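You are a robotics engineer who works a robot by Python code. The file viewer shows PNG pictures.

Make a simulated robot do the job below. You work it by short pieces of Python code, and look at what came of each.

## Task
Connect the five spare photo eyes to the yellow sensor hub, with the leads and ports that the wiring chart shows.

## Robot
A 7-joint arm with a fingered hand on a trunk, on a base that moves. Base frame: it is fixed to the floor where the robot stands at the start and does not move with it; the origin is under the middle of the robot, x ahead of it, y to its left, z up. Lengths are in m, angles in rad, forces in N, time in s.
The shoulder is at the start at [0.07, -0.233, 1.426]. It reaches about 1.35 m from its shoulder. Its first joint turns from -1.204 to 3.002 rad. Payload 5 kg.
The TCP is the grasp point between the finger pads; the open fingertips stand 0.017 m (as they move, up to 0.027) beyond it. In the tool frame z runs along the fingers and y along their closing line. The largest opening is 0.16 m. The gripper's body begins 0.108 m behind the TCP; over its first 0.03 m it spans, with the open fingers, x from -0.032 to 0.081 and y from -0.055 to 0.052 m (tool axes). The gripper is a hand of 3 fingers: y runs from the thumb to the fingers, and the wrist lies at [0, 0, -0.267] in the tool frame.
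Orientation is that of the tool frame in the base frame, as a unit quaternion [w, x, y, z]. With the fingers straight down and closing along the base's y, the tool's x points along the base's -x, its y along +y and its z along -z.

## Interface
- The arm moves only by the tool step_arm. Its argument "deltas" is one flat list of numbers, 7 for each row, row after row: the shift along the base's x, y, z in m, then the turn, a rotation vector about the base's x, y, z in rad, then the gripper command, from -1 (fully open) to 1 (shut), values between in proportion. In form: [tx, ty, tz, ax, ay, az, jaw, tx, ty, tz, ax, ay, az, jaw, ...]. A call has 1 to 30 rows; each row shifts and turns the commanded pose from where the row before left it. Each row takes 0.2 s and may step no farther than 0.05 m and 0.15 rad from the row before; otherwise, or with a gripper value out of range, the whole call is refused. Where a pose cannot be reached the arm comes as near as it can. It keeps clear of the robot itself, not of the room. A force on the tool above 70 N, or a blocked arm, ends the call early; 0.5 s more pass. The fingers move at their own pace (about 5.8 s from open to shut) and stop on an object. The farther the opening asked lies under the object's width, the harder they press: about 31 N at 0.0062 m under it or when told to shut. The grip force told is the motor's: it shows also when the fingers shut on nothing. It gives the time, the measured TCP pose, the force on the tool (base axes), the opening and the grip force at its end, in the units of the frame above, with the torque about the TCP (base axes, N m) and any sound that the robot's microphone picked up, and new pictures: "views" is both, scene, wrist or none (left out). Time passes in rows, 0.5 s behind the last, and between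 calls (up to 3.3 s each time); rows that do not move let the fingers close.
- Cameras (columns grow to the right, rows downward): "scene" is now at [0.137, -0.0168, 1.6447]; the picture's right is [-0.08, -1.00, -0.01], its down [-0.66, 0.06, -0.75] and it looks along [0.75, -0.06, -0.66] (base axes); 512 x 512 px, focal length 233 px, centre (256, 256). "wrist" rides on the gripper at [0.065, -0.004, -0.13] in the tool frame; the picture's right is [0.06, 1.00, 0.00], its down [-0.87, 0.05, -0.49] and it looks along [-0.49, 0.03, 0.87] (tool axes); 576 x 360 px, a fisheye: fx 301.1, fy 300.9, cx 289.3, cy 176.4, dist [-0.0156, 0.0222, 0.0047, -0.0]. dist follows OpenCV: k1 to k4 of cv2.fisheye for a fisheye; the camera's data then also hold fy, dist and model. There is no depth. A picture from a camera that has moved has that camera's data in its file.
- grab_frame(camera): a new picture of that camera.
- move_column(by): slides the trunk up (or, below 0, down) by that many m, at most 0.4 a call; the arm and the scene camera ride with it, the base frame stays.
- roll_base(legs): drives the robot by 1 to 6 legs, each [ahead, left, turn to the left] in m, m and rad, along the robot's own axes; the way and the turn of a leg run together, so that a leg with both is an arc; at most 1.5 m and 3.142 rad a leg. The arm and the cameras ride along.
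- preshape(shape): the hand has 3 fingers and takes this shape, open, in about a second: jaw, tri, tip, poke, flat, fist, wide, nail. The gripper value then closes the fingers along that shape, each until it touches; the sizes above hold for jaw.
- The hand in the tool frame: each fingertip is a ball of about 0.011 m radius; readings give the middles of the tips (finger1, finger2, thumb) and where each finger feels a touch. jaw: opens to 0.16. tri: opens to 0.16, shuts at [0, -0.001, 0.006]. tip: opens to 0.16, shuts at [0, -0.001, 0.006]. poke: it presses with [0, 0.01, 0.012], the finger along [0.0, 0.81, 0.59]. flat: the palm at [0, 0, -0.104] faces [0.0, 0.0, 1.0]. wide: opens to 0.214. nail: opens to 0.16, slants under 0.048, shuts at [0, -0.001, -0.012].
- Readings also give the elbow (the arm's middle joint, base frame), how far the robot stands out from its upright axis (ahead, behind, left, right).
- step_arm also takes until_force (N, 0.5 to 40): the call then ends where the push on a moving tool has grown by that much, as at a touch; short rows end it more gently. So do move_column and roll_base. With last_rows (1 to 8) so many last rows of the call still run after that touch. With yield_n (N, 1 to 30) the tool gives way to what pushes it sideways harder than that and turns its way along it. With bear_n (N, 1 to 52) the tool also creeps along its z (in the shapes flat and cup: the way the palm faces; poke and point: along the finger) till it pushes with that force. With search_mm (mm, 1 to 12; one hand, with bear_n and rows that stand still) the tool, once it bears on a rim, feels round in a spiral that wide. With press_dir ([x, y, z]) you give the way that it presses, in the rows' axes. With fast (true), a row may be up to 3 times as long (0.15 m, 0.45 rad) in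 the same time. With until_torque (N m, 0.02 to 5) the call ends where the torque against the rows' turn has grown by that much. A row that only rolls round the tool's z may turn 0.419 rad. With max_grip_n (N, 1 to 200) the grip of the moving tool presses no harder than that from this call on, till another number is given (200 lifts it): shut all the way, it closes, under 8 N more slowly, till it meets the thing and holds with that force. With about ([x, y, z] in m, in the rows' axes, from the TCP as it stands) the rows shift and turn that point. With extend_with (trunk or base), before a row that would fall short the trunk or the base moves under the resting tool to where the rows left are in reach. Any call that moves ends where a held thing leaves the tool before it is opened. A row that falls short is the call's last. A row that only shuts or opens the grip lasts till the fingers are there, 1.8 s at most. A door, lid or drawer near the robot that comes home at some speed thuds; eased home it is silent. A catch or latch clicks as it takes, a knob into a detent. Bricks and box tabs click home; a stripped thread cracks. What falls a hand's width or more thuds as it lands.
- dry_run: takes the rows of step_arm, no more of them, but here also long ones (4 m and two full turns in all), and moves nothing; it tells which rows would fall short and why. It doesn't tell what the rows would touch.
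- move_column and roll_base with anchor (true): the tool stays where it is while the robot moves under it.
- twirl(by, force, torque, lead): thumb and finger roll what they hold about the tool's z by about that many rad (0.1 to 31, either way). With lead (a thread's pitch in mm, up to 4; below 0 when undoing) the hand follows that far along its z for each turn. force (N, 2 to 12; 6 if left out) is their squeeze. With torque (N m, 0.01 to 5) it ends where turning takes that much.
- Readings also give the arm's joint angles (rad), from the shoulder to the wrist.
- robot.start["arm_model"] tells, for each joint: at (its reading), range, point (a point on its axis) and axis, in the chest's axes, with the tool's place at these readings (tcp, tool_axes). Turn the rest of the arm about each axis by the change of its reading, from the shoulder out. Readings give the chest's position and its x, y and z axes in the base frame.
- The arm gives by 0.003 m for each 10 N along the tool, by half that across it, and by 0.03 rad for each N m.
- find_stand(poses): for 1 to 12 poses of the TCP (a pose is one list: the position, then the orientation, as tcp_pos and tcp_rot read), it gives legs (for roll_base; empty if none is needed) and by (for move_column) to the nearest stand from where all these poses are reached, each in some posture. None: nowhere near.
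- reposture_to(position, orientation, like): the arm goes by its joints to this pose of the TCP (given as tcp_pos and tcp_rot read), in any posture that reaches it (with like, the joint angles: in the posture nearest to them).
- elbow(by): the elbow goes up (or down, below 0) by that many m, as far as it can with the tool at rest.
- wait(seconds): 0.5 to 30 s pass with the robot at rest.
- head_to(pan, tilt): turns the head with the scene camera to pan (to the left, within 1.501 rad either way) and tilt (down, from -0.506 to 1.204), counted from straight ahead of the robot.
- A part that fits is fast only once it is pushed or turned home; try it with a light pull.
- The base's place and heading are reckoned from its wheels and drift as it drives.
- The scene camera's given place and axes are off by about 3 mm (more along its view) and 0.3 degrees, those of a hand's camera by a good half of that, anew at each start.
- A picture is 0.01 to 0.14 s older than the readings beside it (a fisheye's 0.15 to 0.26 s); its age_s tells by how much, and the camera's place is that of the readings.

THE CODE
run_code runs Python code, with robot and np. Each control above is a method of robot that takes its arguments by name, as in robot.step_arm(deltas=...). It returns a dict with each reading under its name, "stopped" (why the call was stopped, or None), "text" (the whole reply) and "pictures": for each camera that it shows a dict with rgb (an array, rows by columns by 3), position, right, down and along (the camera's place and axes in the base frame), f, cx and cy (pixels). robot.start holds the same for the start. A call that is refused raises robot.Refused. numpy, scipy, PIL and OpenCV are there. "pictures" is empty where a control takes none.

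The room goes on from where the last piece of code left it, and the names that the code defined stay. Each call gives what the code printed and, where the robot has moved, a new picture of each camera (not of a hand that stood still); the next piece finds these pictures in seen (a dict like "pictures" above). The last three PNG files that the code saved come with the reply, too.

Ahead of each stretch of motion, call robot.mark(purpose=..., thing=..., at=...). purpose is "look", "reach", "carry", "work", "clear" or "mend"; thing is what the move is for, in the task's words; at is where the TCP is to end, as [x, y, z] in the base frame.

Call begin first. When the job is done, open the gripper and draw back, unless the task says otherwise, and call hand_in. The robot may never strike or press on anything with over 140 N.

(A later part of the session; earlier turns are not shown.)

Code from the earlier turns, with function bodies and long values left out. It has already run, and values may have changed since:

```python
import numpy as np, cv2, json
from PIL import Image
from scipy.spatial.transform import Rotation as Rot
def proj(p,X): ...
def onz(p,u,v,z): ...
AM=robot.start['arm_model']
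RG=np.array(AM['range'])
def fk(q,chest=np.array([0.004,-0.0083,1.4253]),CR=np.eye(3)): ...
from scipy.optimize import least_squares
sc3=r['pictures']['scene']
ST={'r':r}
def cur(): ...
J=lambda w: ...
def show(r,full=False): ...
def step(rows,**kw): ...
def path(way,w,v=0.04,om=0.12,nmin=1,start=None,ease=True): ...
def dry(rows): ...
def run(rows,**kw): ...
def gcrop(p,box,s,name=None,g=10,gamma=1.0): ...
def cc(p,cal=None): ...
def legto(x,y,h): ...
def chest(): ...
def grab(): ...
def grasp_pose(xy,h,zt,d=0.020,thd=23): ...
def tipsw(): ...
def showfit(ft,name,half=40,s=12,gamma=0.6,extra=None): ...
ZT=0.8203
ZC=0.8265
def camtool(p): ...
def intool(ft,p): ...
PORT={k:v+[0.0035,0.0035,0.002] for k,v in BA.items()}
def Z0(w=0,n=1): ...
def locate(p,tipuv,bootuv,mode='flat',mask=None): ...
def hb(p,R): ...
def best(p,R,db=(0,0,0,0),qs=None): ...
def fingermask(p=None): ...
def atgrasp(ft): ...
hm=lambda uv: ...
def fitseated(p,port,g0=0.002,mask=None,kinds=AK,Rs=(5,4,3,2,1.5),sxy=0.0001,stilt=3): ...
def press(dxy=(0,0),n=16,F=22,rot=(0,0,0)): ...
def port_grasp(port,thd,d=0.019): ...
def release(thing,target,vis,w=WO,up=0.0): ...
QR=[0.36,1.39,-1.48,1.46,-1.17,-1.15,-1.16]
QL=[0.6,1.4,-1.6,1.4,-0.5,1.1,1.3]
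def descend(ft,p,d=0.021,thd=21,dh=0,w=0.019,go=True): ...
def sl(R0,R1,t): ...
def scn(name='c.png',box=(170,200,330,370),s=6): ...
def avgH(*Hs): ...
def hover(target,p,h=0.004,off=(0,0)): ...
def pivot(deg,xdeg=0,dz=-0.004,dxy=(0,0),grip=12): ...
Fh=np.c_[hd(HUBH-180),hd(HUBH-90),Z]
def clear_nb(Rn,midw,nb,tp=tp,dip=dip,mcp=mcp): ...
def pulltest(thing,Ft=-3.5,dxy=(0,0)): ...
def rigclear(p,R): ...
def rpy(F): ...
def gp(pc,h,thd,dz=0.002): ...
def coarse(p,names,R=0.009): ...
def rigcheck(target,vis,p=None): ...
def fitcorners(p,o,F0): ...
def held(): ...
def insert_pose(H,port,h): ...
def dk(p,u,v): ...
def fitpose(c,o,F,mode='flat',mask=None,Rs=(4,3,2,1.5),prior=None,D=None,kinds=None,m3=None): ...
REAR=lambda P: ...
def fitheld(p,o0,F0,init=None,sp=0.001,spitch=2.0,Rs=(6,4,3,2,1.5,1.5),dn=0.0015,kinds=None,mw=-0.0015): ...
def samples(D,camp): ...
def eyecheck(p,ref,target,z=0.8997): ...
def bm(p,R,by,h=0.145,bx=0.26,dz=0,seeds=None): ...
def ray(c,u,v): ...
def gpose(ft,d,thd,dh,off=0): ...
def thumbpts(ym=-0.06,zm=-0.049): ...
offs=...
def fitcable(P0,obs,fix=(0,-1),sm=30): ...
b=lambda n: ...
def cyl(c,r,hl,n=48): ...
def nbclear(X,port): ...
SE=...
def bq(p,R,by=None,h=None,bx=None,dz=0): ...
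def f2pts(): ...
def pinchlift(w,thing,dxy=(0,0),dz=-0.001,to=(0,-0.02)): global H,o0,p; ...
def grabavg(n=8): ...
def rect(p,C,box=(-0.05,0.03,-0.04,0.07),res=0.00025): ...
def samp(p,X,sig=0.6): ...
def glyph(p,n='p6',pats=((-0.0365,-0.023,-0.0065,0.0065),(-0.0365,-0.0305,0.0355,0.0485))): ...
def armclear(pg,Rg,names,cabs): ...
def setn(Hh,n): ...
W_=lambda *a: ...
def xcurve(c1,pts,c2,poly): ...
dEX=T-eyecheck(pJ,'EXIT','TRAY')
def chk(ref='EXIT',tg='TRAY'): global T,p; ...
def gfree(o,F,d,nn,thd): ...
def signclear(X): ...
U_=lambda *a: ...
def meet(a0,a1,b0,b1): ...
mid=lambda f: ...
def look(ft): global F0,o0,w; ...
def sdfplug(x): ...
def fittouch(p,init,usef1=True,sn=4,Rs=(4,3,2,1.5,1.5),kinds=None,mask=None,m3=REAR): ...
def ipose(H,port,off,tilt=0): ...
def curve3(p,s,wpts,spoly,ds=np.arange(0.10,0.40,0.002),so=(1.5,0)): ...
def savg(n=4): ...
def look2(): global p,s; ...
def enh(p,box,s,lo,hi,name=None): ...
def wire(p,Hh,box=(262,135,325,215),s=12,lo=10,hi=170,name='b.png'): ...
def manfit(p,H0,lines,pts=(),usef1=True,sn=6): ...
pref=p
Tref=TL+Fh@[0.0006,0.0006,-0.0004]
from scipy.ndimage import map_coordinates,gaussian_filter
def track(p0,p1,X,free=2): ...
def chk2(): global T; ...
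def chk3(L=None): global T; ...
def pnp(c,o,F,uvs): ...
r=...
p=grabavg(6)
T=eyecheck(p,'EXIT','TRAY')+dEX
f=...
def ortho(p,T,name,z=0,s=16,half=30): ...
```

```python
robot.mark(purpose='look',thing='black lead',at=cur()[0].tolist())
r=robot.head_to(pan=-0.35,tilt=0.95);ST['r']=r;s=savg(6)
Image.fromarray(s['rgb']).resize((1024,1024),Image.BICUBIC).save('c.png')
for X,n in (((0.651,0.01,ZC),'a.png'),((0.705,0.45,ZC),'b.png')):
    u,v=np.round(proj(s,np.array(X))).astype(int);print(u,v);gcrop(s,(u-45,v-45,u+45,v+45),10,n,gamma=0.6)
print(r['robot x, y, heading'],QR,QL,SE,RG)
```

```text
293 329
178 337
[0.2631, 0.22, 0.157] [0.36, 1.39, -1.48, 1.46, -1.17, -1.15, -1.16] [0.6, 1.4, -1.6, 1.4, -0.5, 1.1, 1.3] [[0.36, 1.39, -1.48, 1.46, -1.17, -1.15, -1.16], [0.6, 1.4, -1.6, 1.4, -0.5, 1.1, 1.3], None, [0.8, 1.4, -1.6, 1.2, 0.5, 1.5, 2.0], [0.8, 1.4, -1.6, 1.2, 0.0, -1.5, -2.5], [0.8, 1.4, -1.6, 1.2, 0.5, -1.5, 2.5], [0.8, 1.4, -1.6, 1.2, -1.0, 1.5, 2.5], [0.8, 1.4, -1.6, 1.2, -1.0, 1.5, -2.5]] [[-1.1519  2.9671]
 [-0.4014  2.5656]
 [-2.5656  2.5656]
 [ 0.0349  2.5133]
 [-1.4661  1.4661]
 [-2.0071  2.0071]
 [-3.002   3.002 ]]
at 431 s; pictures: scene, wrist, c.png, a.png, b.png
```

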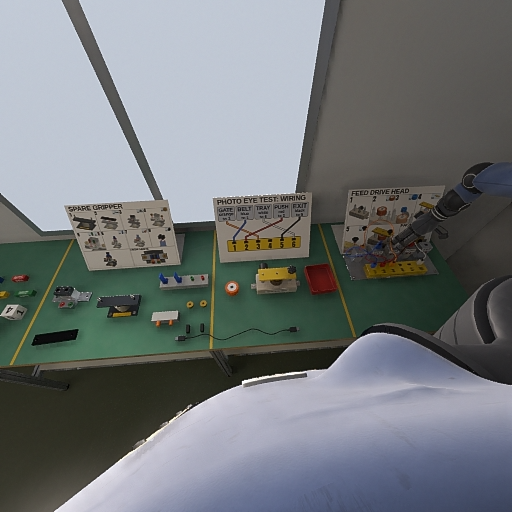

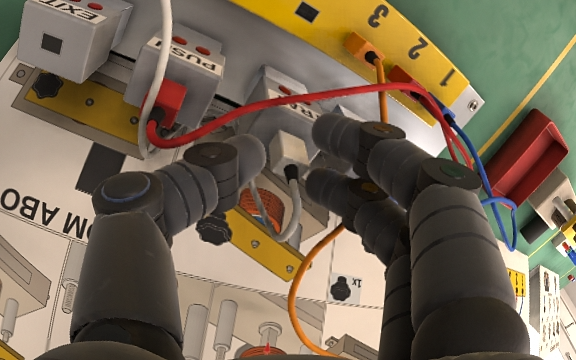

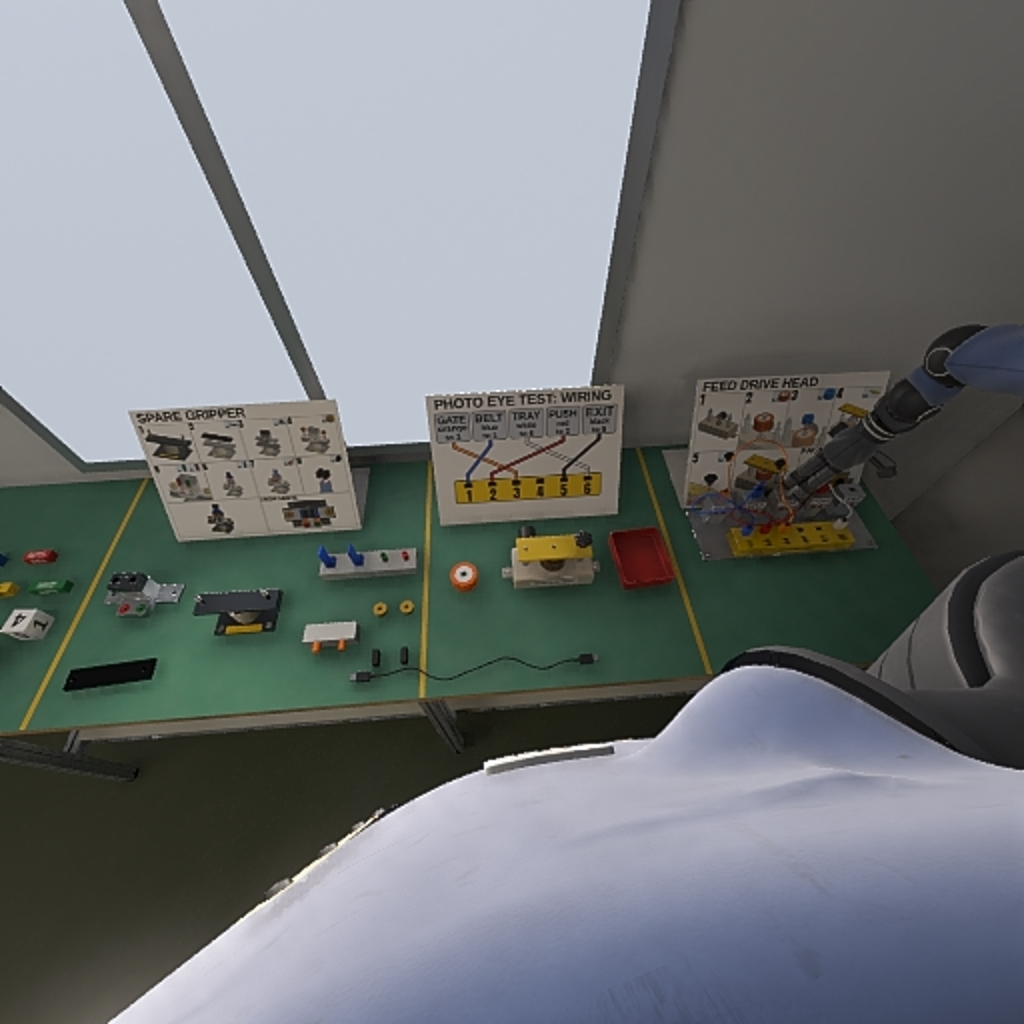

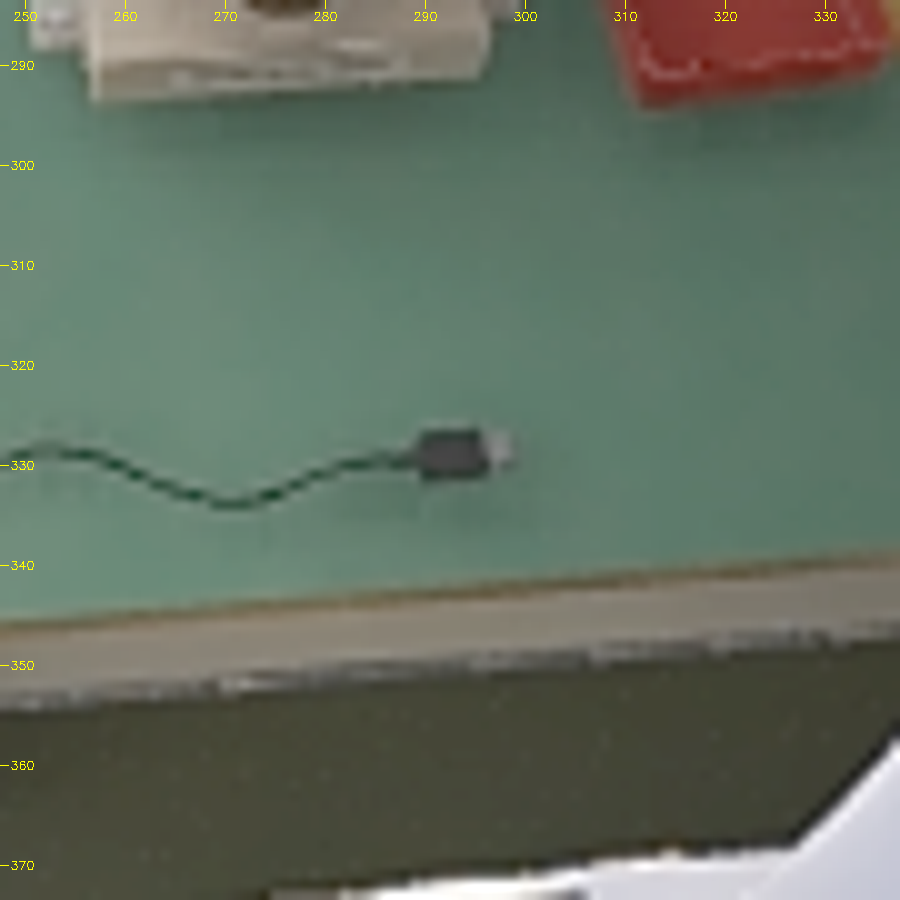

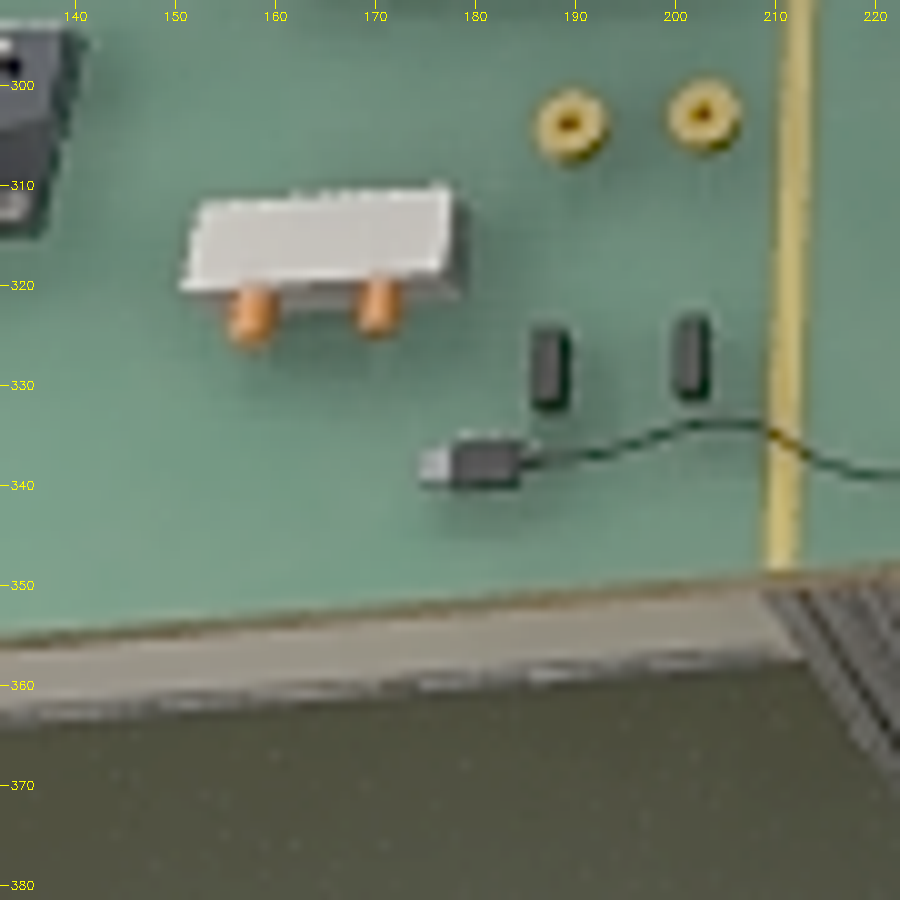

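```python
import linecache
src={i:''.join(linecache.getlines(f'code{i}')) for i in range(1,230)}
ids=[i for i in src if 'roll_base' in src[i]]
print(offs,[onz(s,u-offs[0],v-offs[1],ZC+0.002).round(3) for u,v in ((296,328.7),(289.5,329),(271,334),(252,328.5),(205,334),(177.5,338),(187.5,332.5),(201.5,331.5),(250,346),(335,339))])
x0,y0,h0=ST['r']['robot x, y, heading'];p0,R0=cur()
pg,Rg=grasp_pose(np.array((0.651,0.005)),-97+3,ZT,d=0.021,thd=22);hb(pg,Rg)
for by in (0.88,0.92,0.96,1.0,1.04): print(by,best(pg,Rg,(0.26-x0,by-y0,0,0),QR),best(pg,Rg,(0.30-x0,by-y0,0,0),QR))
print(ST['r']['stands out'])
```

```text
[ 1.4279 -0.2772] [array([0.65 , 0.004, 0.828]), array([0.653, 0.03 , 0.828]), array([0.648, 0.104, 0.828]), array([0.683, 0.172, 0.828]), array([0.697, 0.354, 0.828]), array([0.702, 0.458, 0.828]), array([0.716, 0.42 , 0.828]), array([0.71 , 0.367, 0.828]), array([0.62 , 0.191, 0.828]), array([ 0.584, -0.129,  0.828])]
  tDIP [0.687 0.052] clear over bench 0.0044
  tMCP [0.712 0.088] clear over bench 0.0068
  tCMC [0.704 0.137] clear over bench 0.028
  f2DIP [0.621 0.052] clear over bench 0.0136
  f2PIP [0.611 0.086] clear over bench 0.0304
  f2MCP [0.627 0.134] clear over bench 0.0432
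  palmA [0.703 0.145] clear over bench 0.0142
  palmB [0.612 0.141] clear over bench 0.0475
  wrist [0.68  0.276] clear over bench 0.0671
0.88 (array([ 1.18,  1.05, -2.56,  1.57, -1.47, -0.83, -0.5 ]), 0.0, 0.0, array([0.7 , 0.23, 1.39])) (array([ 1.15,  1.08, -2.57,  1.62, -1.47, -0.87, -0.45]), 0.013, 0.0, array([0.73, 0.22, 1.39]))
0.92 (array([ 1.02,  1.18, -2.27,  1.51, -1.46, -0.97, -0.69]), 0.0, 0.01, array([0.64, 0.23, 1.39])) (array([ 1.  ,  1.2 , -2.29,  1.55, -1.47, -0.99, -0.63]), 0.0, 0.0, array([0.66, 0.22, 1.39]))
0.96 (array([ 0.77,  1.28, -1.89,  1.45, -1.38, -1.09, -0.93]), 0.0, 0.09, array([0.57, 0.24, 1.38])) (array([ 0.7 ,  1.31, -1.87,  1.5 , -1.38, -1.12, -0.88]), 0.0, 0.08, array([0.6 , 0.23, 1.39]))
1.0 (array([-0.4 ,  1.26, -0.38,  1.44, -0.98, -1.39, -1.71]), 0.0, 0.49, array([0.41, 0.25, 1.35])) (array([-0.46,  1.29, -0.41,  1.48, -1.02, -1.37, -1.58]), 0.0, 0.44, array([0.45, 0.24, 1.36]))
1.04 (array([-0.12,  1.34, -0.79,  1.37, -0.95, -1.24, -1.61]), 0.0, 0.52, array([0.46, 0.28, 1.38])) (array([-0.12,  1.38, -0.89,  1.41, -0.96, -1.22, -1.5 ]), 0.0, 0.5, array([0.5 , 0.28, 1.39]))
[0.538, 0.28, 0.28, 0.93]
at 431 s; pictures: none, as the robot has not moved
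```

```python
import re
print([re.findall(r'roll_base\(.*?\]\)',src[i])[:1] for i in ids])
way=[(p0+[-0.001,0,0.03],R0),(p0+[-0.012,-0.002,0.08],R0),(np.array([0.79,-0.56,1.05]),sl(R0,Rg,0.2)),(np.array([0.69,-0.67,0.97]),sl(R0,Rg,0.75))]
rows=path(way,0.021,v=0.022,om=0.1);t=dry(rows);print(len(rows),t,best(*way[-1]),best(*way[-1],qs=QR))
if 'every row' in t:
    n1=int(np.argmax(np.cumsum(rows[:,2])>0.075))+1
    robot.mark(purpose='clear',thing='white lead plug in TRAY',at=way[1][0].tolist())
    r=step(rows[:n1]);show(r);pG2=grabavg(3)
    if np.linalg.norm(r['wrist_force'])<2.5:
        robot.mark(purpose='reach',thing='black lead, plug for port 5',at=pg.tolist())
        r=run(rows[n1:]);show(r)
    gcrop(pG2,(0,0,576,360),2,'a.png',g=50,gamma=0.7)
```

```text
[['roll_base(legs=[[0.06,0.265,0.45]])'], ['roll_base(legs=[legto(0.265,0.455,0.15)])'], ["roll_base(legs=[legto(0.269,0.35,0.146)],anchor=True);ST['r']=r;show(r);print(r['robot x, y, heading'],r['chest position'])"], ["roll_base(legs=[legto(0.28,0.535,0.149)],anchor=True);ST['r']=r;show(r);print(r['robot x, y, heading'],r['chest position'])"], ['roll_base(legs=[legto(0.272,0.39,0.149)])'], ['roll_base(legs=[legto(x0,by,h0)])'], ['roll_base(legs=[legto(0.266,0.32,0.148)])'], ['roll_base(legs=[legto(0.262,0.87,h0)])'], ['roll_base(legs=[legto(0.253,0.37,0.152)])'], ['roll_base(legs=[legto(0.262,0.225,h0)])']]
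21 every row is in reach
fingertips at the last pose, as now bent (base frame): [[0.667, -0.68, 0.98], [0.67, -0.66, 0.957], [0.711, -0.678, 0.963]] (array([ 1.81,  1.52, -2.57,  1.7 , -1.47, -0.72, -0.84]), 0.025, 0.0, array([ 0.51, -0.55,  1.51])) (array([ 1.81,  1.52, -2.57,  1.7 , -1.47, -0.72, -0.84]), 0.025, 0.0, array([ 0.51, -0.55,  1.51]))
t: 432.3; stopped: None; tcp_pos: [0.8821, -0.5207, 1.024]; tcp_rot: [0.061, -0.203, 0.974, 0.082]; wrist_force: [0.5, 0.2, 0.3]; moment: [-0.02, -0.02, -0.01]; width: 0.02; finger_force: 0.0; joint angles: [1.442, 1.658, -1.78, 1.585, -1.127, 0.176, -0.318]; elbow: [0.445, -0.5585, 1.5278]; fingertips: [[0.0157, 0.0215, 0.007], [-0.0145, 0.0212, 0.0068], [-0.0001, -0.0231, 0.0054]]; joints allow a turn about the tool's z of: [3.316, -2.618]
t: 438.4; stopped: None; tcp_pos: [0.691, -0.6691, 0.9697]; tcp_rot: [-0.368, -0.589, 0.688, -0.211]; wrist_force: [-0.3, 0.3, 0.2]; moment: [0.0, 0.03, -0.02]; width: 0.0201; finger_force: 0.1; joint angles: [-1.033, 1.794, 0.082, 1.731, -1.321, -0.595, -0.735]; elbow: [0.5789, -0.5199, 1.5667]; fingertips: [[0.0157, 0.0215, 0.007], [-0.0145, 0.0212, 0.0068], [-0.0001, -0.0231, 0.0054]]; joints allow a turn about the tool's z of: [3.84, -2.443]
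at 438 s; pictures: scene, wrist, a.png
```

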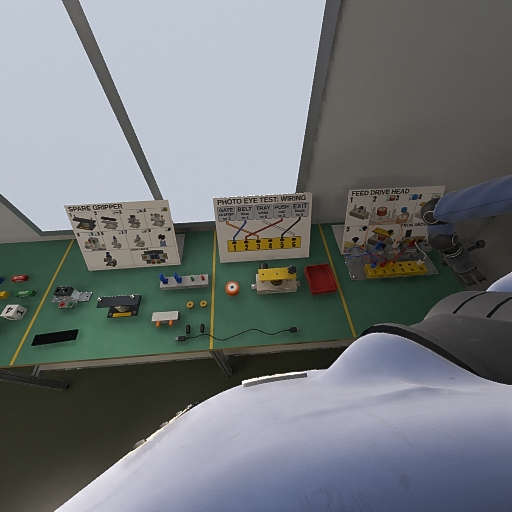

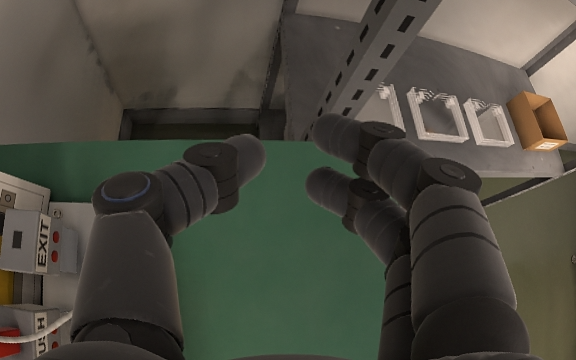

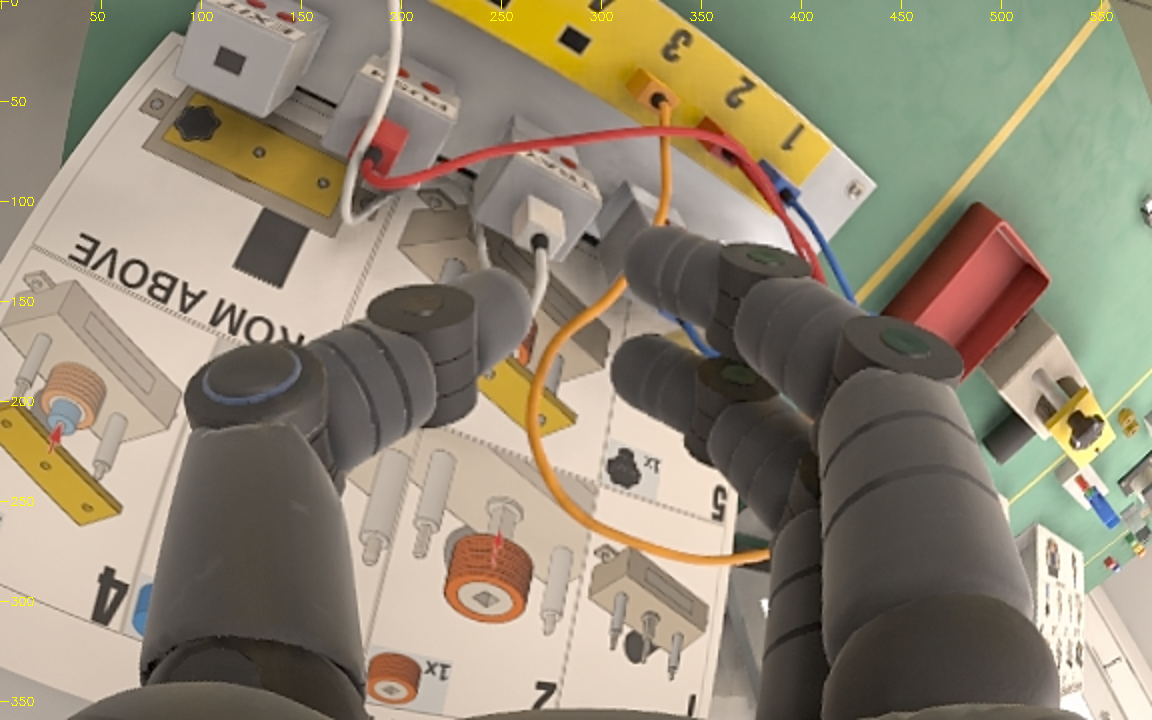

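```python
print([(i,re.findall(r'(\w*=?robot.head_to\(.*?\).{0,40})',src[i])) for i in src if 'head_to' in src[i]]);print(src[120][:400])
ch,CR=chest();print(np.array(fk(np.array(ST['r']['joint angles']),ch,CR)[2]).round(3))
pics={k:v for k,v in globals().items() if isinstance(v,dict) and 'rgb' in v and v['rgb'].shape[0]==512}
for k,v in pics.items():
    print(k,np.round(v['position'],2),np.round(v['along'],2),[np.round(proj(v,np.array(X))).tolist() for X in ((0.26,1.3,0.0),(0.0,1.2,0.3))])
```

```text
[(4, ['r=robot.head_to(pan=-1.05,tilt=0.45)']), (8, ['r=robot.head_to(pan=0.9,tilt=1.1)']), (9, ['r=robot.head_to(pan=-1.1,tilt=0.72)']), (229, ["r=robot.head_to(pan=-0.35,tilt=0.95);ST['r']=r;s=savg(6)"])]
robot.mark(purpose='reach',thing='blue lead, plug for port 1',at=(pg+[0,0,0.05]).tolist())
r=robot.roll_base(legs=[legto(x0,by,h0)]);ST['r']=r;show(r);print(r['robot x, y, heading'])
p=grab();gcrop(p,(0,0,576,360),2,'a.png',g=50,gamma=0.7);sC=scn('c.png',box=(200,150,360,320),s=6)
[[ 0.356  0.086  1.534]
 [ 0.37  -0.     1.534]
 [ 0.428 -0.158  1.553]
 [ 0.584 -0.52   1.566]
 [ 0.814 -0.445  1.217]
 [ 0.758 -0.47   1.146]
 [ 0.744 -0.511  1.111]]
sc [ 0.14 -0.02  1.64] [ 0.75 -0.06 -0.66] [[-21.0, 515.0], [-131.0, 635.0]]
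sc2 [ 0.1  -0.09  1.67] [ 0.45 -0.78 -0.44] [[950.0, -1418.0], [544.0, -652.0]]
s [0.39 0.2  1.73] [ 0.57 -0.11 -0.81] [[57.0, 500.0], [8.0, 616.0]]
sc3 [0.09 0.04 1.62] [ 0.28  0.36 -0.89] [[179.0, 229.0], [139.0, 233.0]]
s1 [0.12 0.25 1.64] [ 0.6  -0.45 -0.67] [[-49.0, 774.0], [-149.0, 1105.0]]
s2 [0.37 0.39 1.75] [ 0.44 -0.61 -0.67] [[74.0, 1023.0], [129.0, 1518.0]]
s3 [0.37 0.28 1.75] [ 0.44 -0.61 -0.67] [[23.0, 1144.0], [39.0, 1886.0]]
s4 [0.37 0.28 1.75] [ 0.44 -0.61 -0.67] [[23.0, 1145.0], [39.0, 1887.0]]
sA [0.36 0.13 1.75] [ 0.43 -0.61 -0.67] [[-81.0, 1384.0], [-219.0, 2917.0]]
sB [0.36 0.13 1.75] [ 0.43 -0.61 -0.67] [[-81.0, 1384.0], [-220.0, 2917.0]]
sC [0.37 0.15 1.75] [ 0.44 -0.6  -0.67] [[-67.0, 1334.0], [-180.0, 2686.0]]
sG [0.38 0.25 1.75] [ 0.44 -0.61 -0.67] [[2.0, 1197.0], [-4.0, 2075.0]]
sK [0.36 0.28 1.75] [ 0.44 -0.6  -0.67] [[21.0, 1122.0], [32.0, 1824.0]]
at 438 s; pictures: none, as the robot has not moved
```

```python
im=(255*(sc3['rgb']/255.)**0.6).astype(np.uint8).copy()
for X in ((0.54,1.32,0),(-0.05,1.32,0),(0.54,0.7,0),(-0.05,0.7,0)): cv2.circle(im,tuple(int(a) for a in proj(sc3,np.array(X))),3,(255,0,0),-1)
Image.fromarray(im).save('a.png')
```

```text
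at 438 s; pictures: a.png
```

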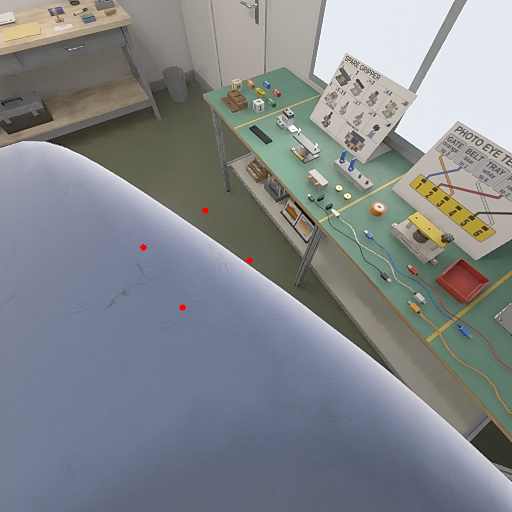

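```python
robot.mark(purpose='reach',thing='black lead, plug for port 5',at=(pg+[0,0,0.045]).tolist())
r=robot.roll_base(legs=[legto(0.27,1.0,0.15)]);ST['r']=r;show(r);print(r['robot x, y, heading'])
s=r['pictures']['scene'];u,v=np.round(proj(s,np.array([0.651,0.005,ZC]))).astype(int);print(u,v);gcrop(s,(u-45,v-45,u+45,v+45),10,'c.png',gamma=0.6)
x0,y0,h0=r['robot x, y, heading'];p0,R0=cur()
rows=path([((p0+pg)/2+[0,0,0.03],sl(R0,Rg,0.7)),(pg+[0,0,0.045],Rg)],0.021,v=0.022,om=0.1);t=dry(rows);print(t)
if 'every row' in t and not r['stopped']:
    r=run(np.r_[rows,Z0(0.021)]);show(r)
    p=grabavg(4);gcrop(p,(200,100,400,280),5,'a.png',g=20,gamma=0.7)
```

```text
t: 442.7; stopped: None; tcp_pos: [0.6871, 0.1219, 0.9681]; tcp_rot: [-0.368, -0.588, 0.689, -0.211]; wrist_force: [-0.8, -0.6, 0.1]; moment: [0.04, -0.03, 0.0]; width: 0.0201; finger_force: 0.0; joint angles: [-1.033, 1.792, 0.082, 1.728, -1.318, -0.593, -0.742]; elbow: [0.5765, 0.2755, 1.5665]; fingertips: [[0.0157, 0.0215, 0.007], [-0.0145, 0.0212, 0.0068], [-0.0001, -0.0231, 0.0054]]
[0.2621, 1.0192, 0.154]
473 292
would fall short: row 2, 3, 4, 5, 6, 7 (row 2: joint 1 at its end (1 is at the shoulder); short by 0.008 m and 0.052 rad; another posture of the arm reaches the last pose; with extend_with the robot looks for a place from which the rows are in reach)
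fingertips at the last pose, as now bent (base frame): [[0.64, 0.018, 0.903], [0.63, 0.03, 0.878], [0.676, 0.027, 0.876]]
at 443 s; pictures: scene, wrist, c.png
```

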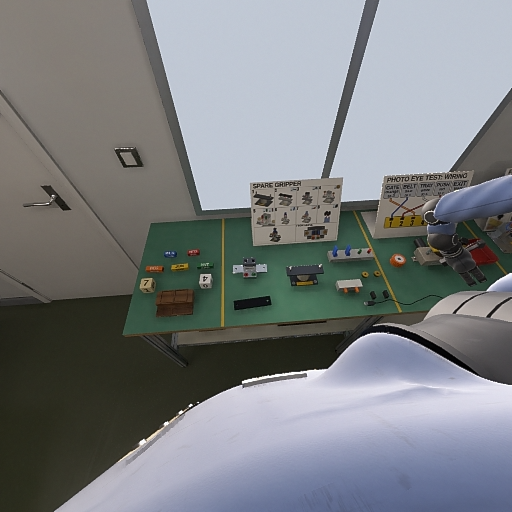

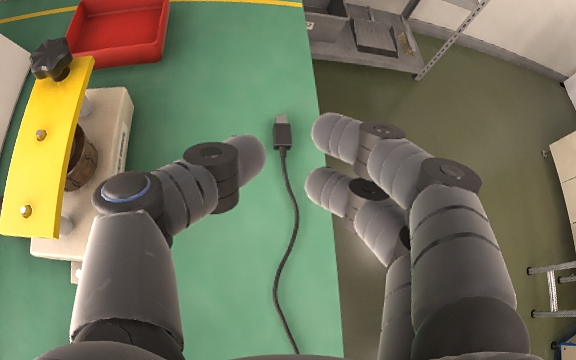

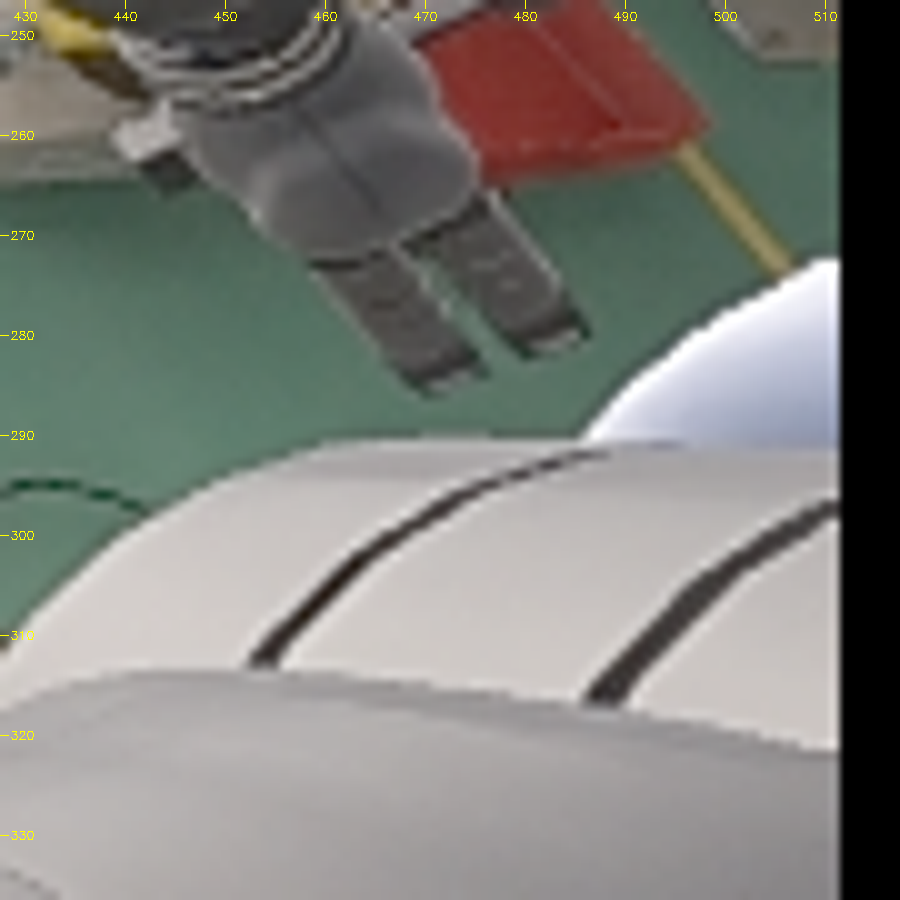

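```python
p=grabavg(4);ft=locate(p,(281.5,115),(283.5,156),mask=fingermask());showfit(ft,'b.png')
ft['o']=onz(cc(p),*proj(cc(p),ft['o']),0.8258)
pg,Rg=gpose(ft,0.0205,21,0);pa=pg+[0,0.01,0.055]
q1=best(pa,Rg,qs=QR);print(q1,best(pg,Rg,qs=q1[0]))
q0=np.array(ST['r']['joint angles']);ch,CR=chest()
for t in np.linspace(0,1,7):
    a,B,Jt=fk(q0+(q1[0]-q0)*t,ch,CR);print(a.round(3),B[:,2].round(2),np.round(Jt[4],2),np.round(Jt[3],2))
```

```text
len 0.0469 [0.6475 0.0247 0.8265] -96.3 0.33 | free z [0.6464 0.0227 0.8223] -96.1 0.31
(array([ 0.92,  1.35, -2.01,  1.49, -1.43, -1.06, -0.92]), 0.0, 0.04, array([0.56, 0.28, 1.42])) (array([-0.45,  1.19, -0.23,  1.43, -0.96, -1.47, -1.81]), 0.0, 0.51, array([0.38, 0.27, 1.32]))
[0.82  0.449 1.254] [ 0. -0. -1.] [0.8  0.47 1.61] [0.46 0.3  1.8 ]
[0.788 0.383 1.216] [ 0.05  0.02 -1.  ] [0.76 0.39 1.57] [0.39 0.27 1.74]
[0.763 0.356 1.155] [ 0.06  0.06 -1.  ] [0.74 0.35 1.51] [0.35 0.25 1.67]
[0.756 0.361 1.088] [ 0.06  0.09 -0.99] [0.73 0.33 1.45] [0.35 0.23 1.6 ]
[0.766 0.382 1.03 ] [ 0.04  0.1  -0.99] [0.75 0.34 1.39] [0.37 0.23 1.54]
[0.787 0.398 0.991] [ 0.02  0.06 -1.  ] [0.78 0.37 1.35] [0.41 0.23 1.51]
[0.813 0.395 0.974] [ 0.   -0.02 -1.  ] [0.82 0.39 1.33] [0.45 0.24 1.5 ]
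at 443 s; pictures: b.png
```

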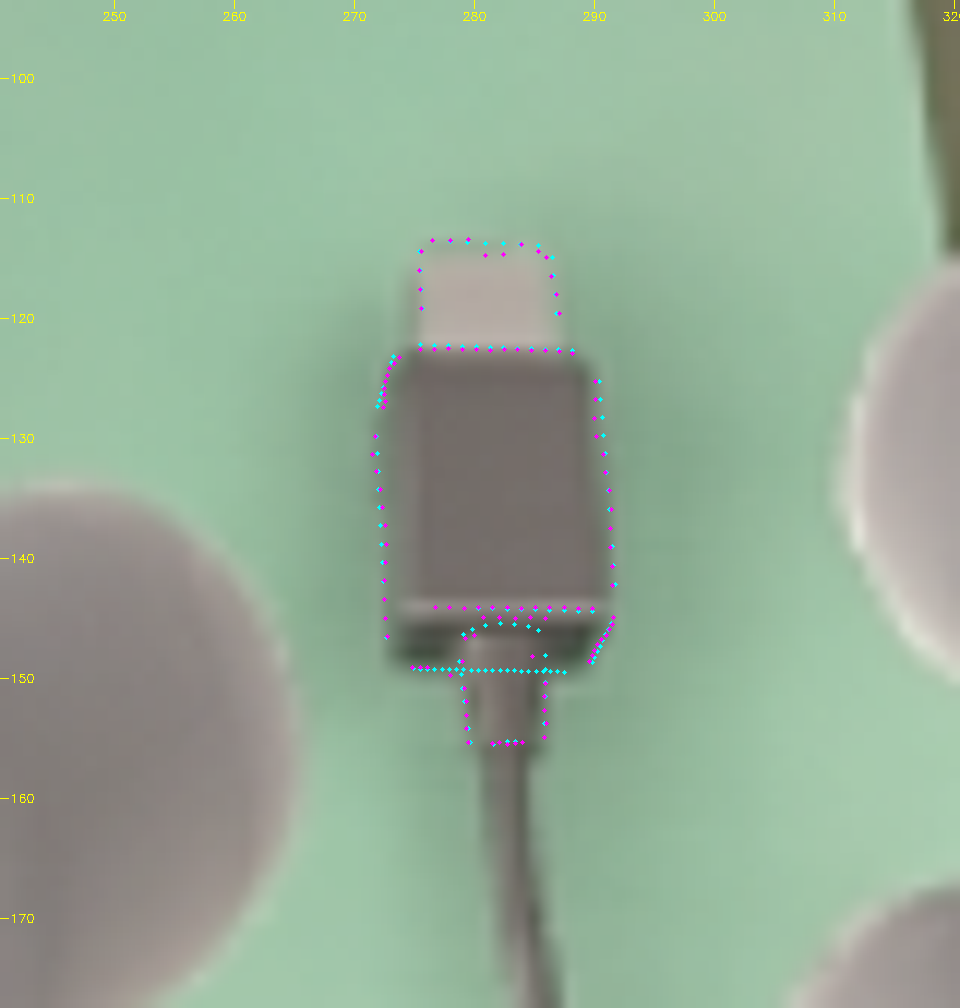

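```python
q0=np.array(AM['at']);qn=np.array(ST['r']['joint angles'])
for pa in (pg+[0,0.0,0.055],pg+[0,0,0.07]):
  for seed in (qn,[-0.6,1.3,-0.2,1.5,-1,-1.3,-1.6]):
    q1=best(pa,Rg,qs=seed);print(q1)
def ikj(p,R,j1,qs):
    def f(q):
        a,B,_=fk(q,ch,CR);return np.r_[(a-p-[0,0,0.007])*5,Rot.from_matrix(B@R.T).as_rotvec(),q[0]-j1]
    s_=least_squares(f,np.array(qs,float));return s_.x,np.linalg.norm(s_.fun)
pa=pg+[0,0,0.055]
for j1 in (-1.1,-0.9,-0.7,-0.5,-0.3,0,0.3): print(ikj(pa,Rg,j1,[-0.6,1.3,-0.2,1.5,-1,-1.3,-1.6]),ikj(pg,Rg,j1,[-0.6,1.3,-0.2,1.5,-1,-1.3,-1.6])[0].round(2))
q1=ikj(pa,Rg,-0.6,[-0.6,1.3,-0.2,1.5,-1,-1.3,-1.6])[0]
for t in np.linspace(0,1,7):
    a,B,Jt=fk(qn+(q1-qn)*t,ch,CR);print(a.round(3),B[:,2].round(2),np.round(Jt[4],2),np.round(Jt[3],2))
```

```text
(array([-0.66,  1.14,  0.11,  1.55, -0.98, -1.54, -1.93]), 0.0, 0.46, array([0.33, 0.27, 1.32]))
(array([-0.66,  1.14,  0.11,  1.55, -0.98, -1.54, -1.93]), 0.0, 0.46, array([0.33, 0.27, 1.32]))
(array([-0.7 ,  1.12,  0.18,  1.58, -0.98, -1.56, -1.97]), 0.0, 0.45, array([0.32, 0.27, 1.32]))
(array([-0.7 ,  1.12,  0.18,  1.58, -0.98, -1.56, -1.97]), 0.0, 0.45, array([0.32, 0.27, 1.32]))
(array([-1.0204,  1.187 ,  0.2223,  1.6877, -0.1758, -1.4403, -2.5106]), np.float64(0.16351218024680594)) [-0.97  1.2   0.11  1.63 -0.17 -1.34 -2.45]
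(array([-0.8679,  1.1217,  0.1529,  1.6426, -0.0357, -1.5217, -2.7327]), np.float64(0.05556723281220093)) [-0.81  1.13  0.04  1.58 -0.04 -1.43 -2.67]
(array([-0.7   ,  1.1274,  0.1338,  1.5671, -0.8354, -1.5486, -2.0658]), np.float64(1.331377301354865e-11)) [-0.68  1.11 -0.06  1.52  0.03 -1.5  -2.75]
(array([-0.5   ,  1.1899, -0.0794,  1.4851, -1.3607, -1.4918, -1.5131]), np.float64(2.3946746263171778e-09)) [-0.5   1.17 -0.18  1.45 -0.85 -1.48 -1.92]
(array([-0.3   ,  1.284 , -0.411 ,  1.4611, -1.4806, -1.3746, -1.26  ]), np.float64(1.5006267053385877e-11)) [-0.3   1.23 -0.44  1.4  -1.16 -1.41 -1.55]
(array([-0.    ,  1.355 , -0.8422,  1.4626, -1.4734, -1.2618, -1.1349]), np.float64(8.625852086372575e-14)) [ 0.    1.29 -0.86  1.37 -1.29 -1.3  -1.3 ]
(array([ 0.3   ,  1.3804, -1.2262,  1.4672, -1.4512, -1.1898, -1.0705]), np.float64(7.930737953300638e-13)) [ 0.3   1.31 -1.27  1.37 -1.32 -1.2  -1.17]
[0.685 0.128 0.973] [-0.26 -0.73 -0.64] [0.81 0.35 1.21] [0.58 0.27 1.56]
[0.691 0.097 0.966] [-0.18 -0.76 -0.62] [0.79 0.31 1.21] [0.53 0.25 1.54]
[0.691 0.071 0.958] [-0.13 -0.8  -0.59] [0.77 0.29 1.2 ] [0.48 0.24 1.51]
[0.687 0.051 0.948] [-0.09 -0.84 -0.54] [0.75 0.27 1.18] [0.44 0.24 1.47]
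[0.677 0.04  0.936] [-0.08 -0.88 -0.48] [0.73 0.26 1.15] [0.4  0.24 1.42]
[0.665 0.038 0.92 ] [-0.1  -0.91 -0.41] [0.71 0.26 1.12] [0.37 0.25 1.37]
[0.653 0.047 0.901] [-0.13 -0.93 -0.35] [0.7  0.26 1.08] [0.35 0.27 1.32]
at 443 s; pictures: none, as the robot has not moved
```

```python
qq=Rot.from_matrix(Rg).as_quat();qq=[float(qq[3]),*map(float,qq[:3])]
robot.mark(purpose='reach',thing='black lead, plug for port 5',at=pg.tolist())
r=robot.reposture_to(position=pa.tolist(),orientation=qq,like=[float(x) for x in q1]);ST['r']=r;show(r)
p=grabavg(4);gcrop(p,(200,100,400,280),5,'a.png',g=20,gamma=0.8)
c=cc(p);ft2=locate(p,proj(c,ft['o']+ft['F']@[0.012,0,0.004]),proj(c,ft['o']+ft['F']@[-0.036,0,0.002]),mask=fingermask());showfit(ft2,'b.png');
```

```text
t: 446.1; stopped: None; tcp_pos: [0.6531, 0.0461, 0.8947]; tcp_rot: [0.495, 0.644, -0.507, 0.288]; wrist_force: [0.0, -0.6, -0.2]; moment: [-0.02, 0.0, -0.02]; width: 0.0201; finger_force: 0.1; joint angles: [-0.574, 1.147, 0.03, 1.513, -1.208, -1.545, -1.703]; elbow: [0.3529, 0.2741, 1.3209]; fingertips: [[0.0157, 0.0215, 0.007], [-0.0145, 0.0212, 0.0068], [-0.0001, -0.0231, 0.0054]]
len 0.0478 [0.6477 0.0248 0.8265] -96.0 0.53 | free z [0.647  0.0231 0.8238] -95.9 0.49
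at 446 s; pictures: scene, wrist, a.png, b.png
```

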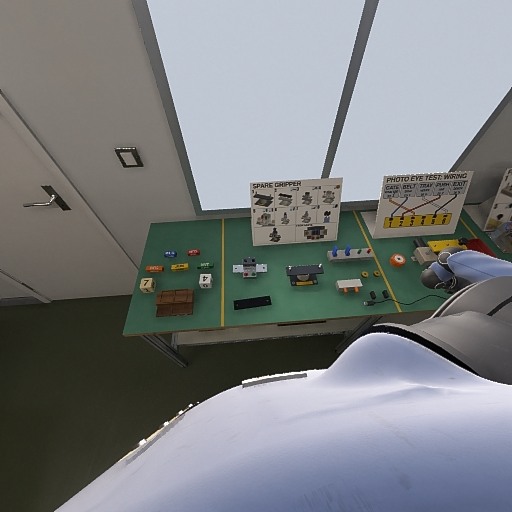

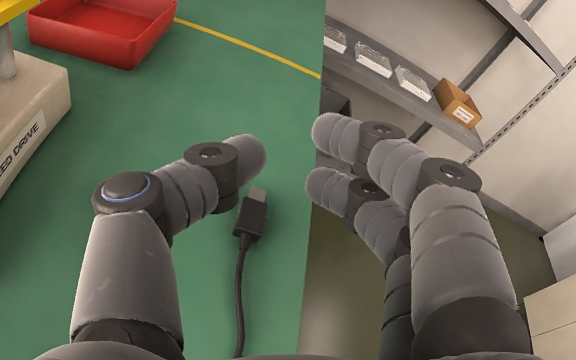

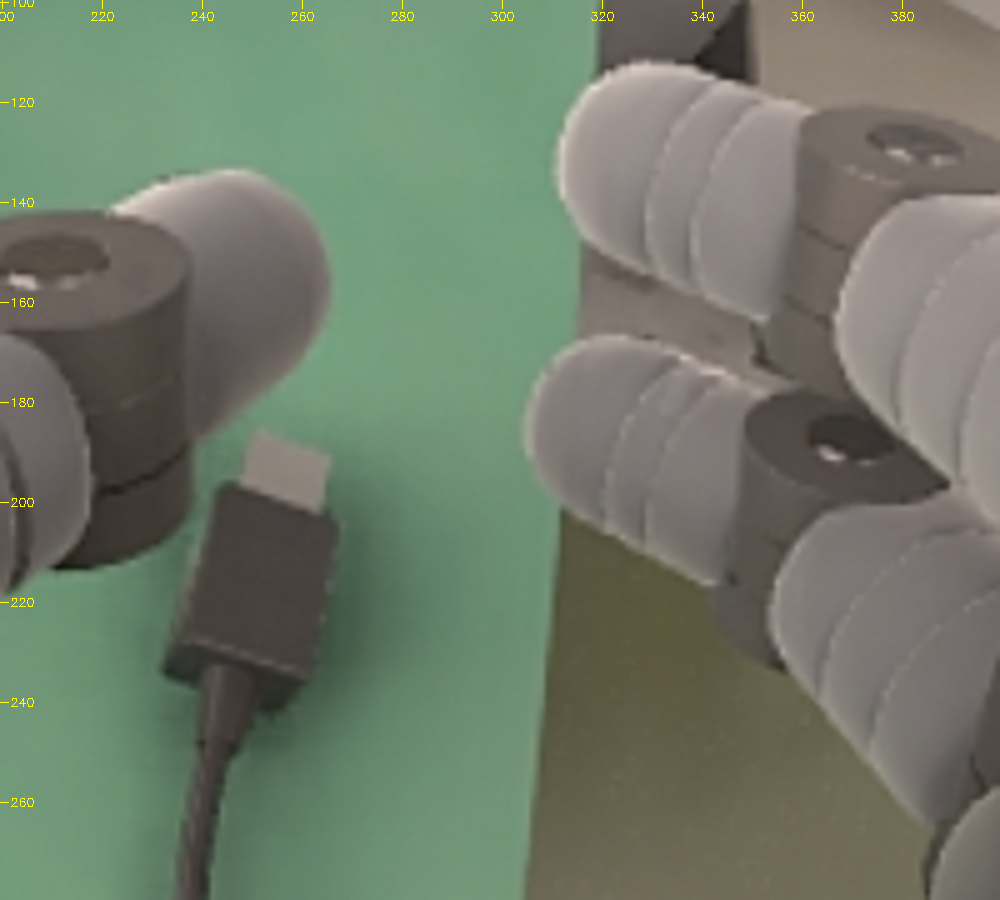

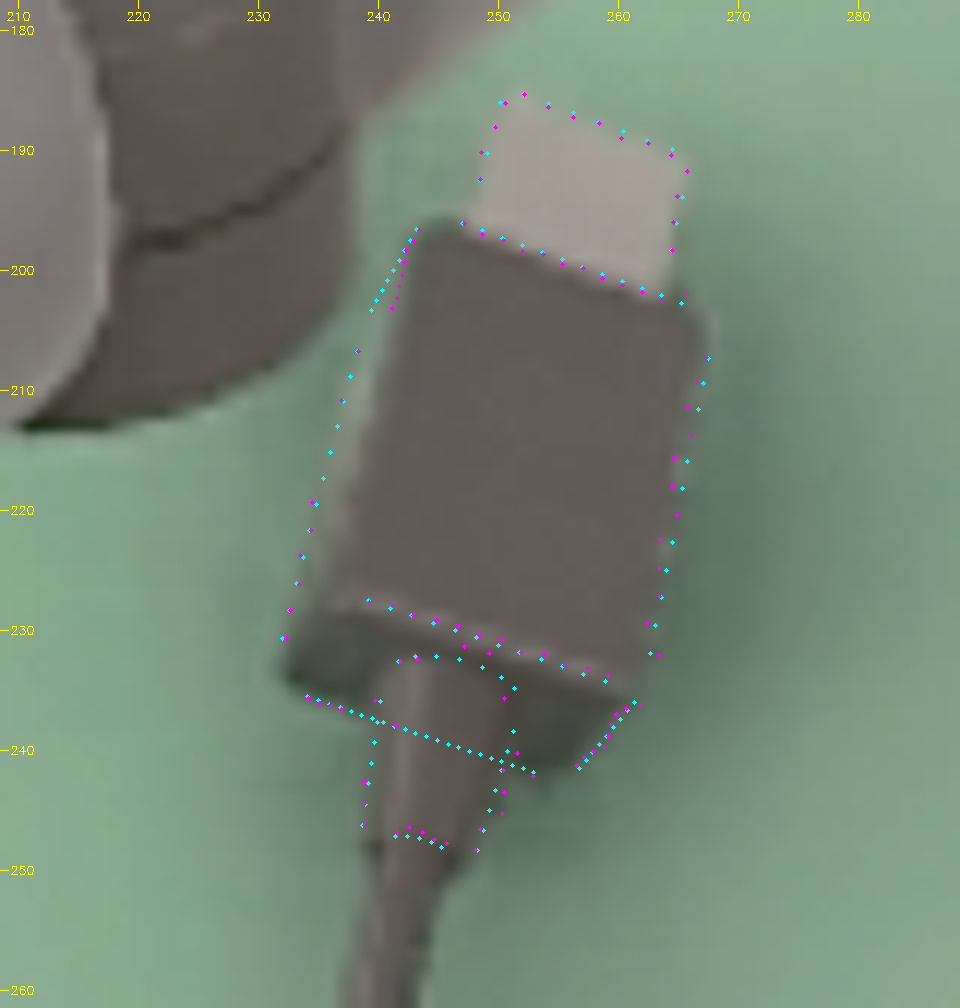

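```python
ft=ft2;ft['o']=onz(cc(p),*proj(cc(p),ft['o']),0.8258)
r=descend(ft,p,d=0.0205,thd=21,dh=0,w=0.021)
if r: w,ft,o0,F0=atgrasp(ft)
```

```text
t: 450.1; stopped: stopped in row 17: the force on the tool changed by as much as was asked; the commanded pose now lies on the row's line, as far along as the tool got; tcp_pos: [0.654, 0.0485, 0.8417]; tcp_rot: [0.49, 0.649, -0.506, 0.289]; wrist_force: [0.0, 0.5, 0.0]; moment: [-0.01, 0.0, 0.01]; width: 0.0208; finger_force: 0.0; joint angles: [-0.436, 1.192, -0.258, 1.442, -1.009, -1.47, -1.747]; elbow: [0.3869, 0.2754, 1.3204]; fingertips: [[0.0157, 0.0215, 0.007], [-0.0145, 0.0212, 0.0068], [0.0002, -0.021, 0.0049]]; joints allow a turn about the tool's z of: [6.283, -1.745]; stopped in row 17: the force on the tool changed by as much as was asked; the commanded pose now lies on the row's line, as far along as the tool got
[0.649  0.0231 0.8241] -95.7 0.4 tips in plug frame [[-10.1, 11.1, 35.8], [-20.6, 21.6, 9.5], [-21.6, -23.1, 8.5]]
at 450 s; pictures: scene, wrist, a.png
```

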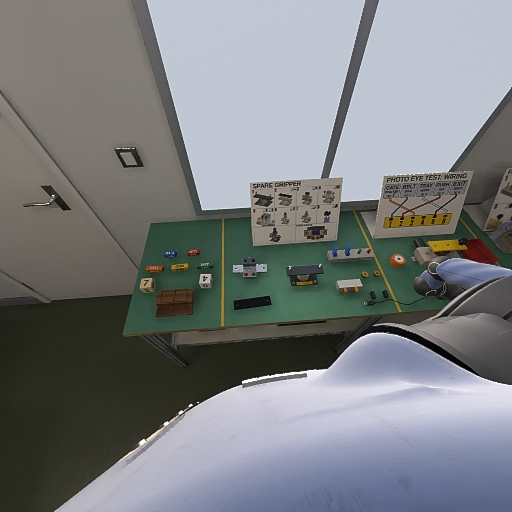

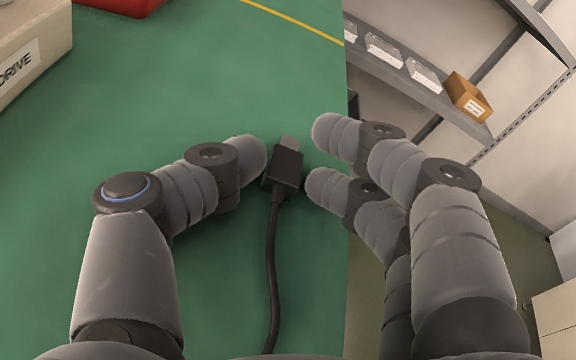

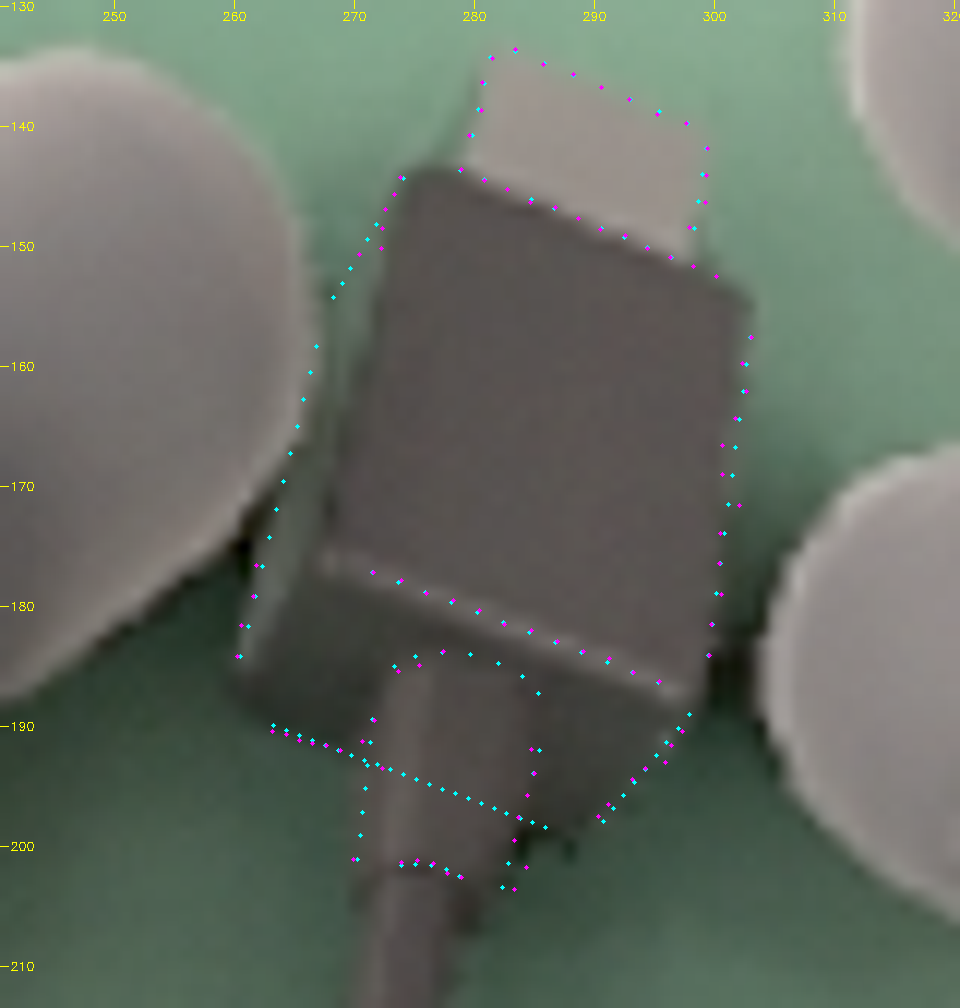

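```python
ft['o']=onz(cc(w),*proj(cc(w),ft['o']),0.8255);o0,F0=intool(ft,w);t0_,R0_=camtool(w);ow,Fw=t0_+R0_@o0,R0_@F0
r=step([[0,0,-0.0035,*(0.03*ft['F'][:,0]),J(0.021)],[0,0,0,0,0,0,1]],max_grip_n=18);show(r)
t1_,R1_=camtool(grab());o0,F0=R1_.T@(ow-t1_),R1_.T@Fw;print((1e3*(np.array(r['fingertips'])-o0)@F0).round(1).tolist())
```

```text
t: 451.7; stopped: None; tcp_pos: [0.6557, 0.0494, 0.84]; tcp_rot: [0.489, 0.643, -0.51, 0.296]; wrist_force: [1.1, 1.6, 7.4]; moment: [-0.02, 0.15, -0.05]; width: 0.0057; finger_force: 17.2; joint angles: [-0.429, 1.196, -0.283, 1.442, -0.979, -1.47, -1.742]; elbow: [0.3915, 0.2754, 1.3218]; fingertips: [[0.015, 0.0013, 0.0025], [-0.0145, 0.0198, 0.0073], [-0.0008, -0.0119, 0.0041]]; touch: [None, [-0.0146, 0.0137, 0.0106], [-0.0028, -0.0042, 0.0048]]; joints allow a turn about the tool's z of: [6.283, -1.745]
[[-17.4, -6.4, 27.9], [-21.0, 21.1, 6.3], [-22.4, -13.4, 9.2]]
at 452 s; pictures: scene, wrist
```

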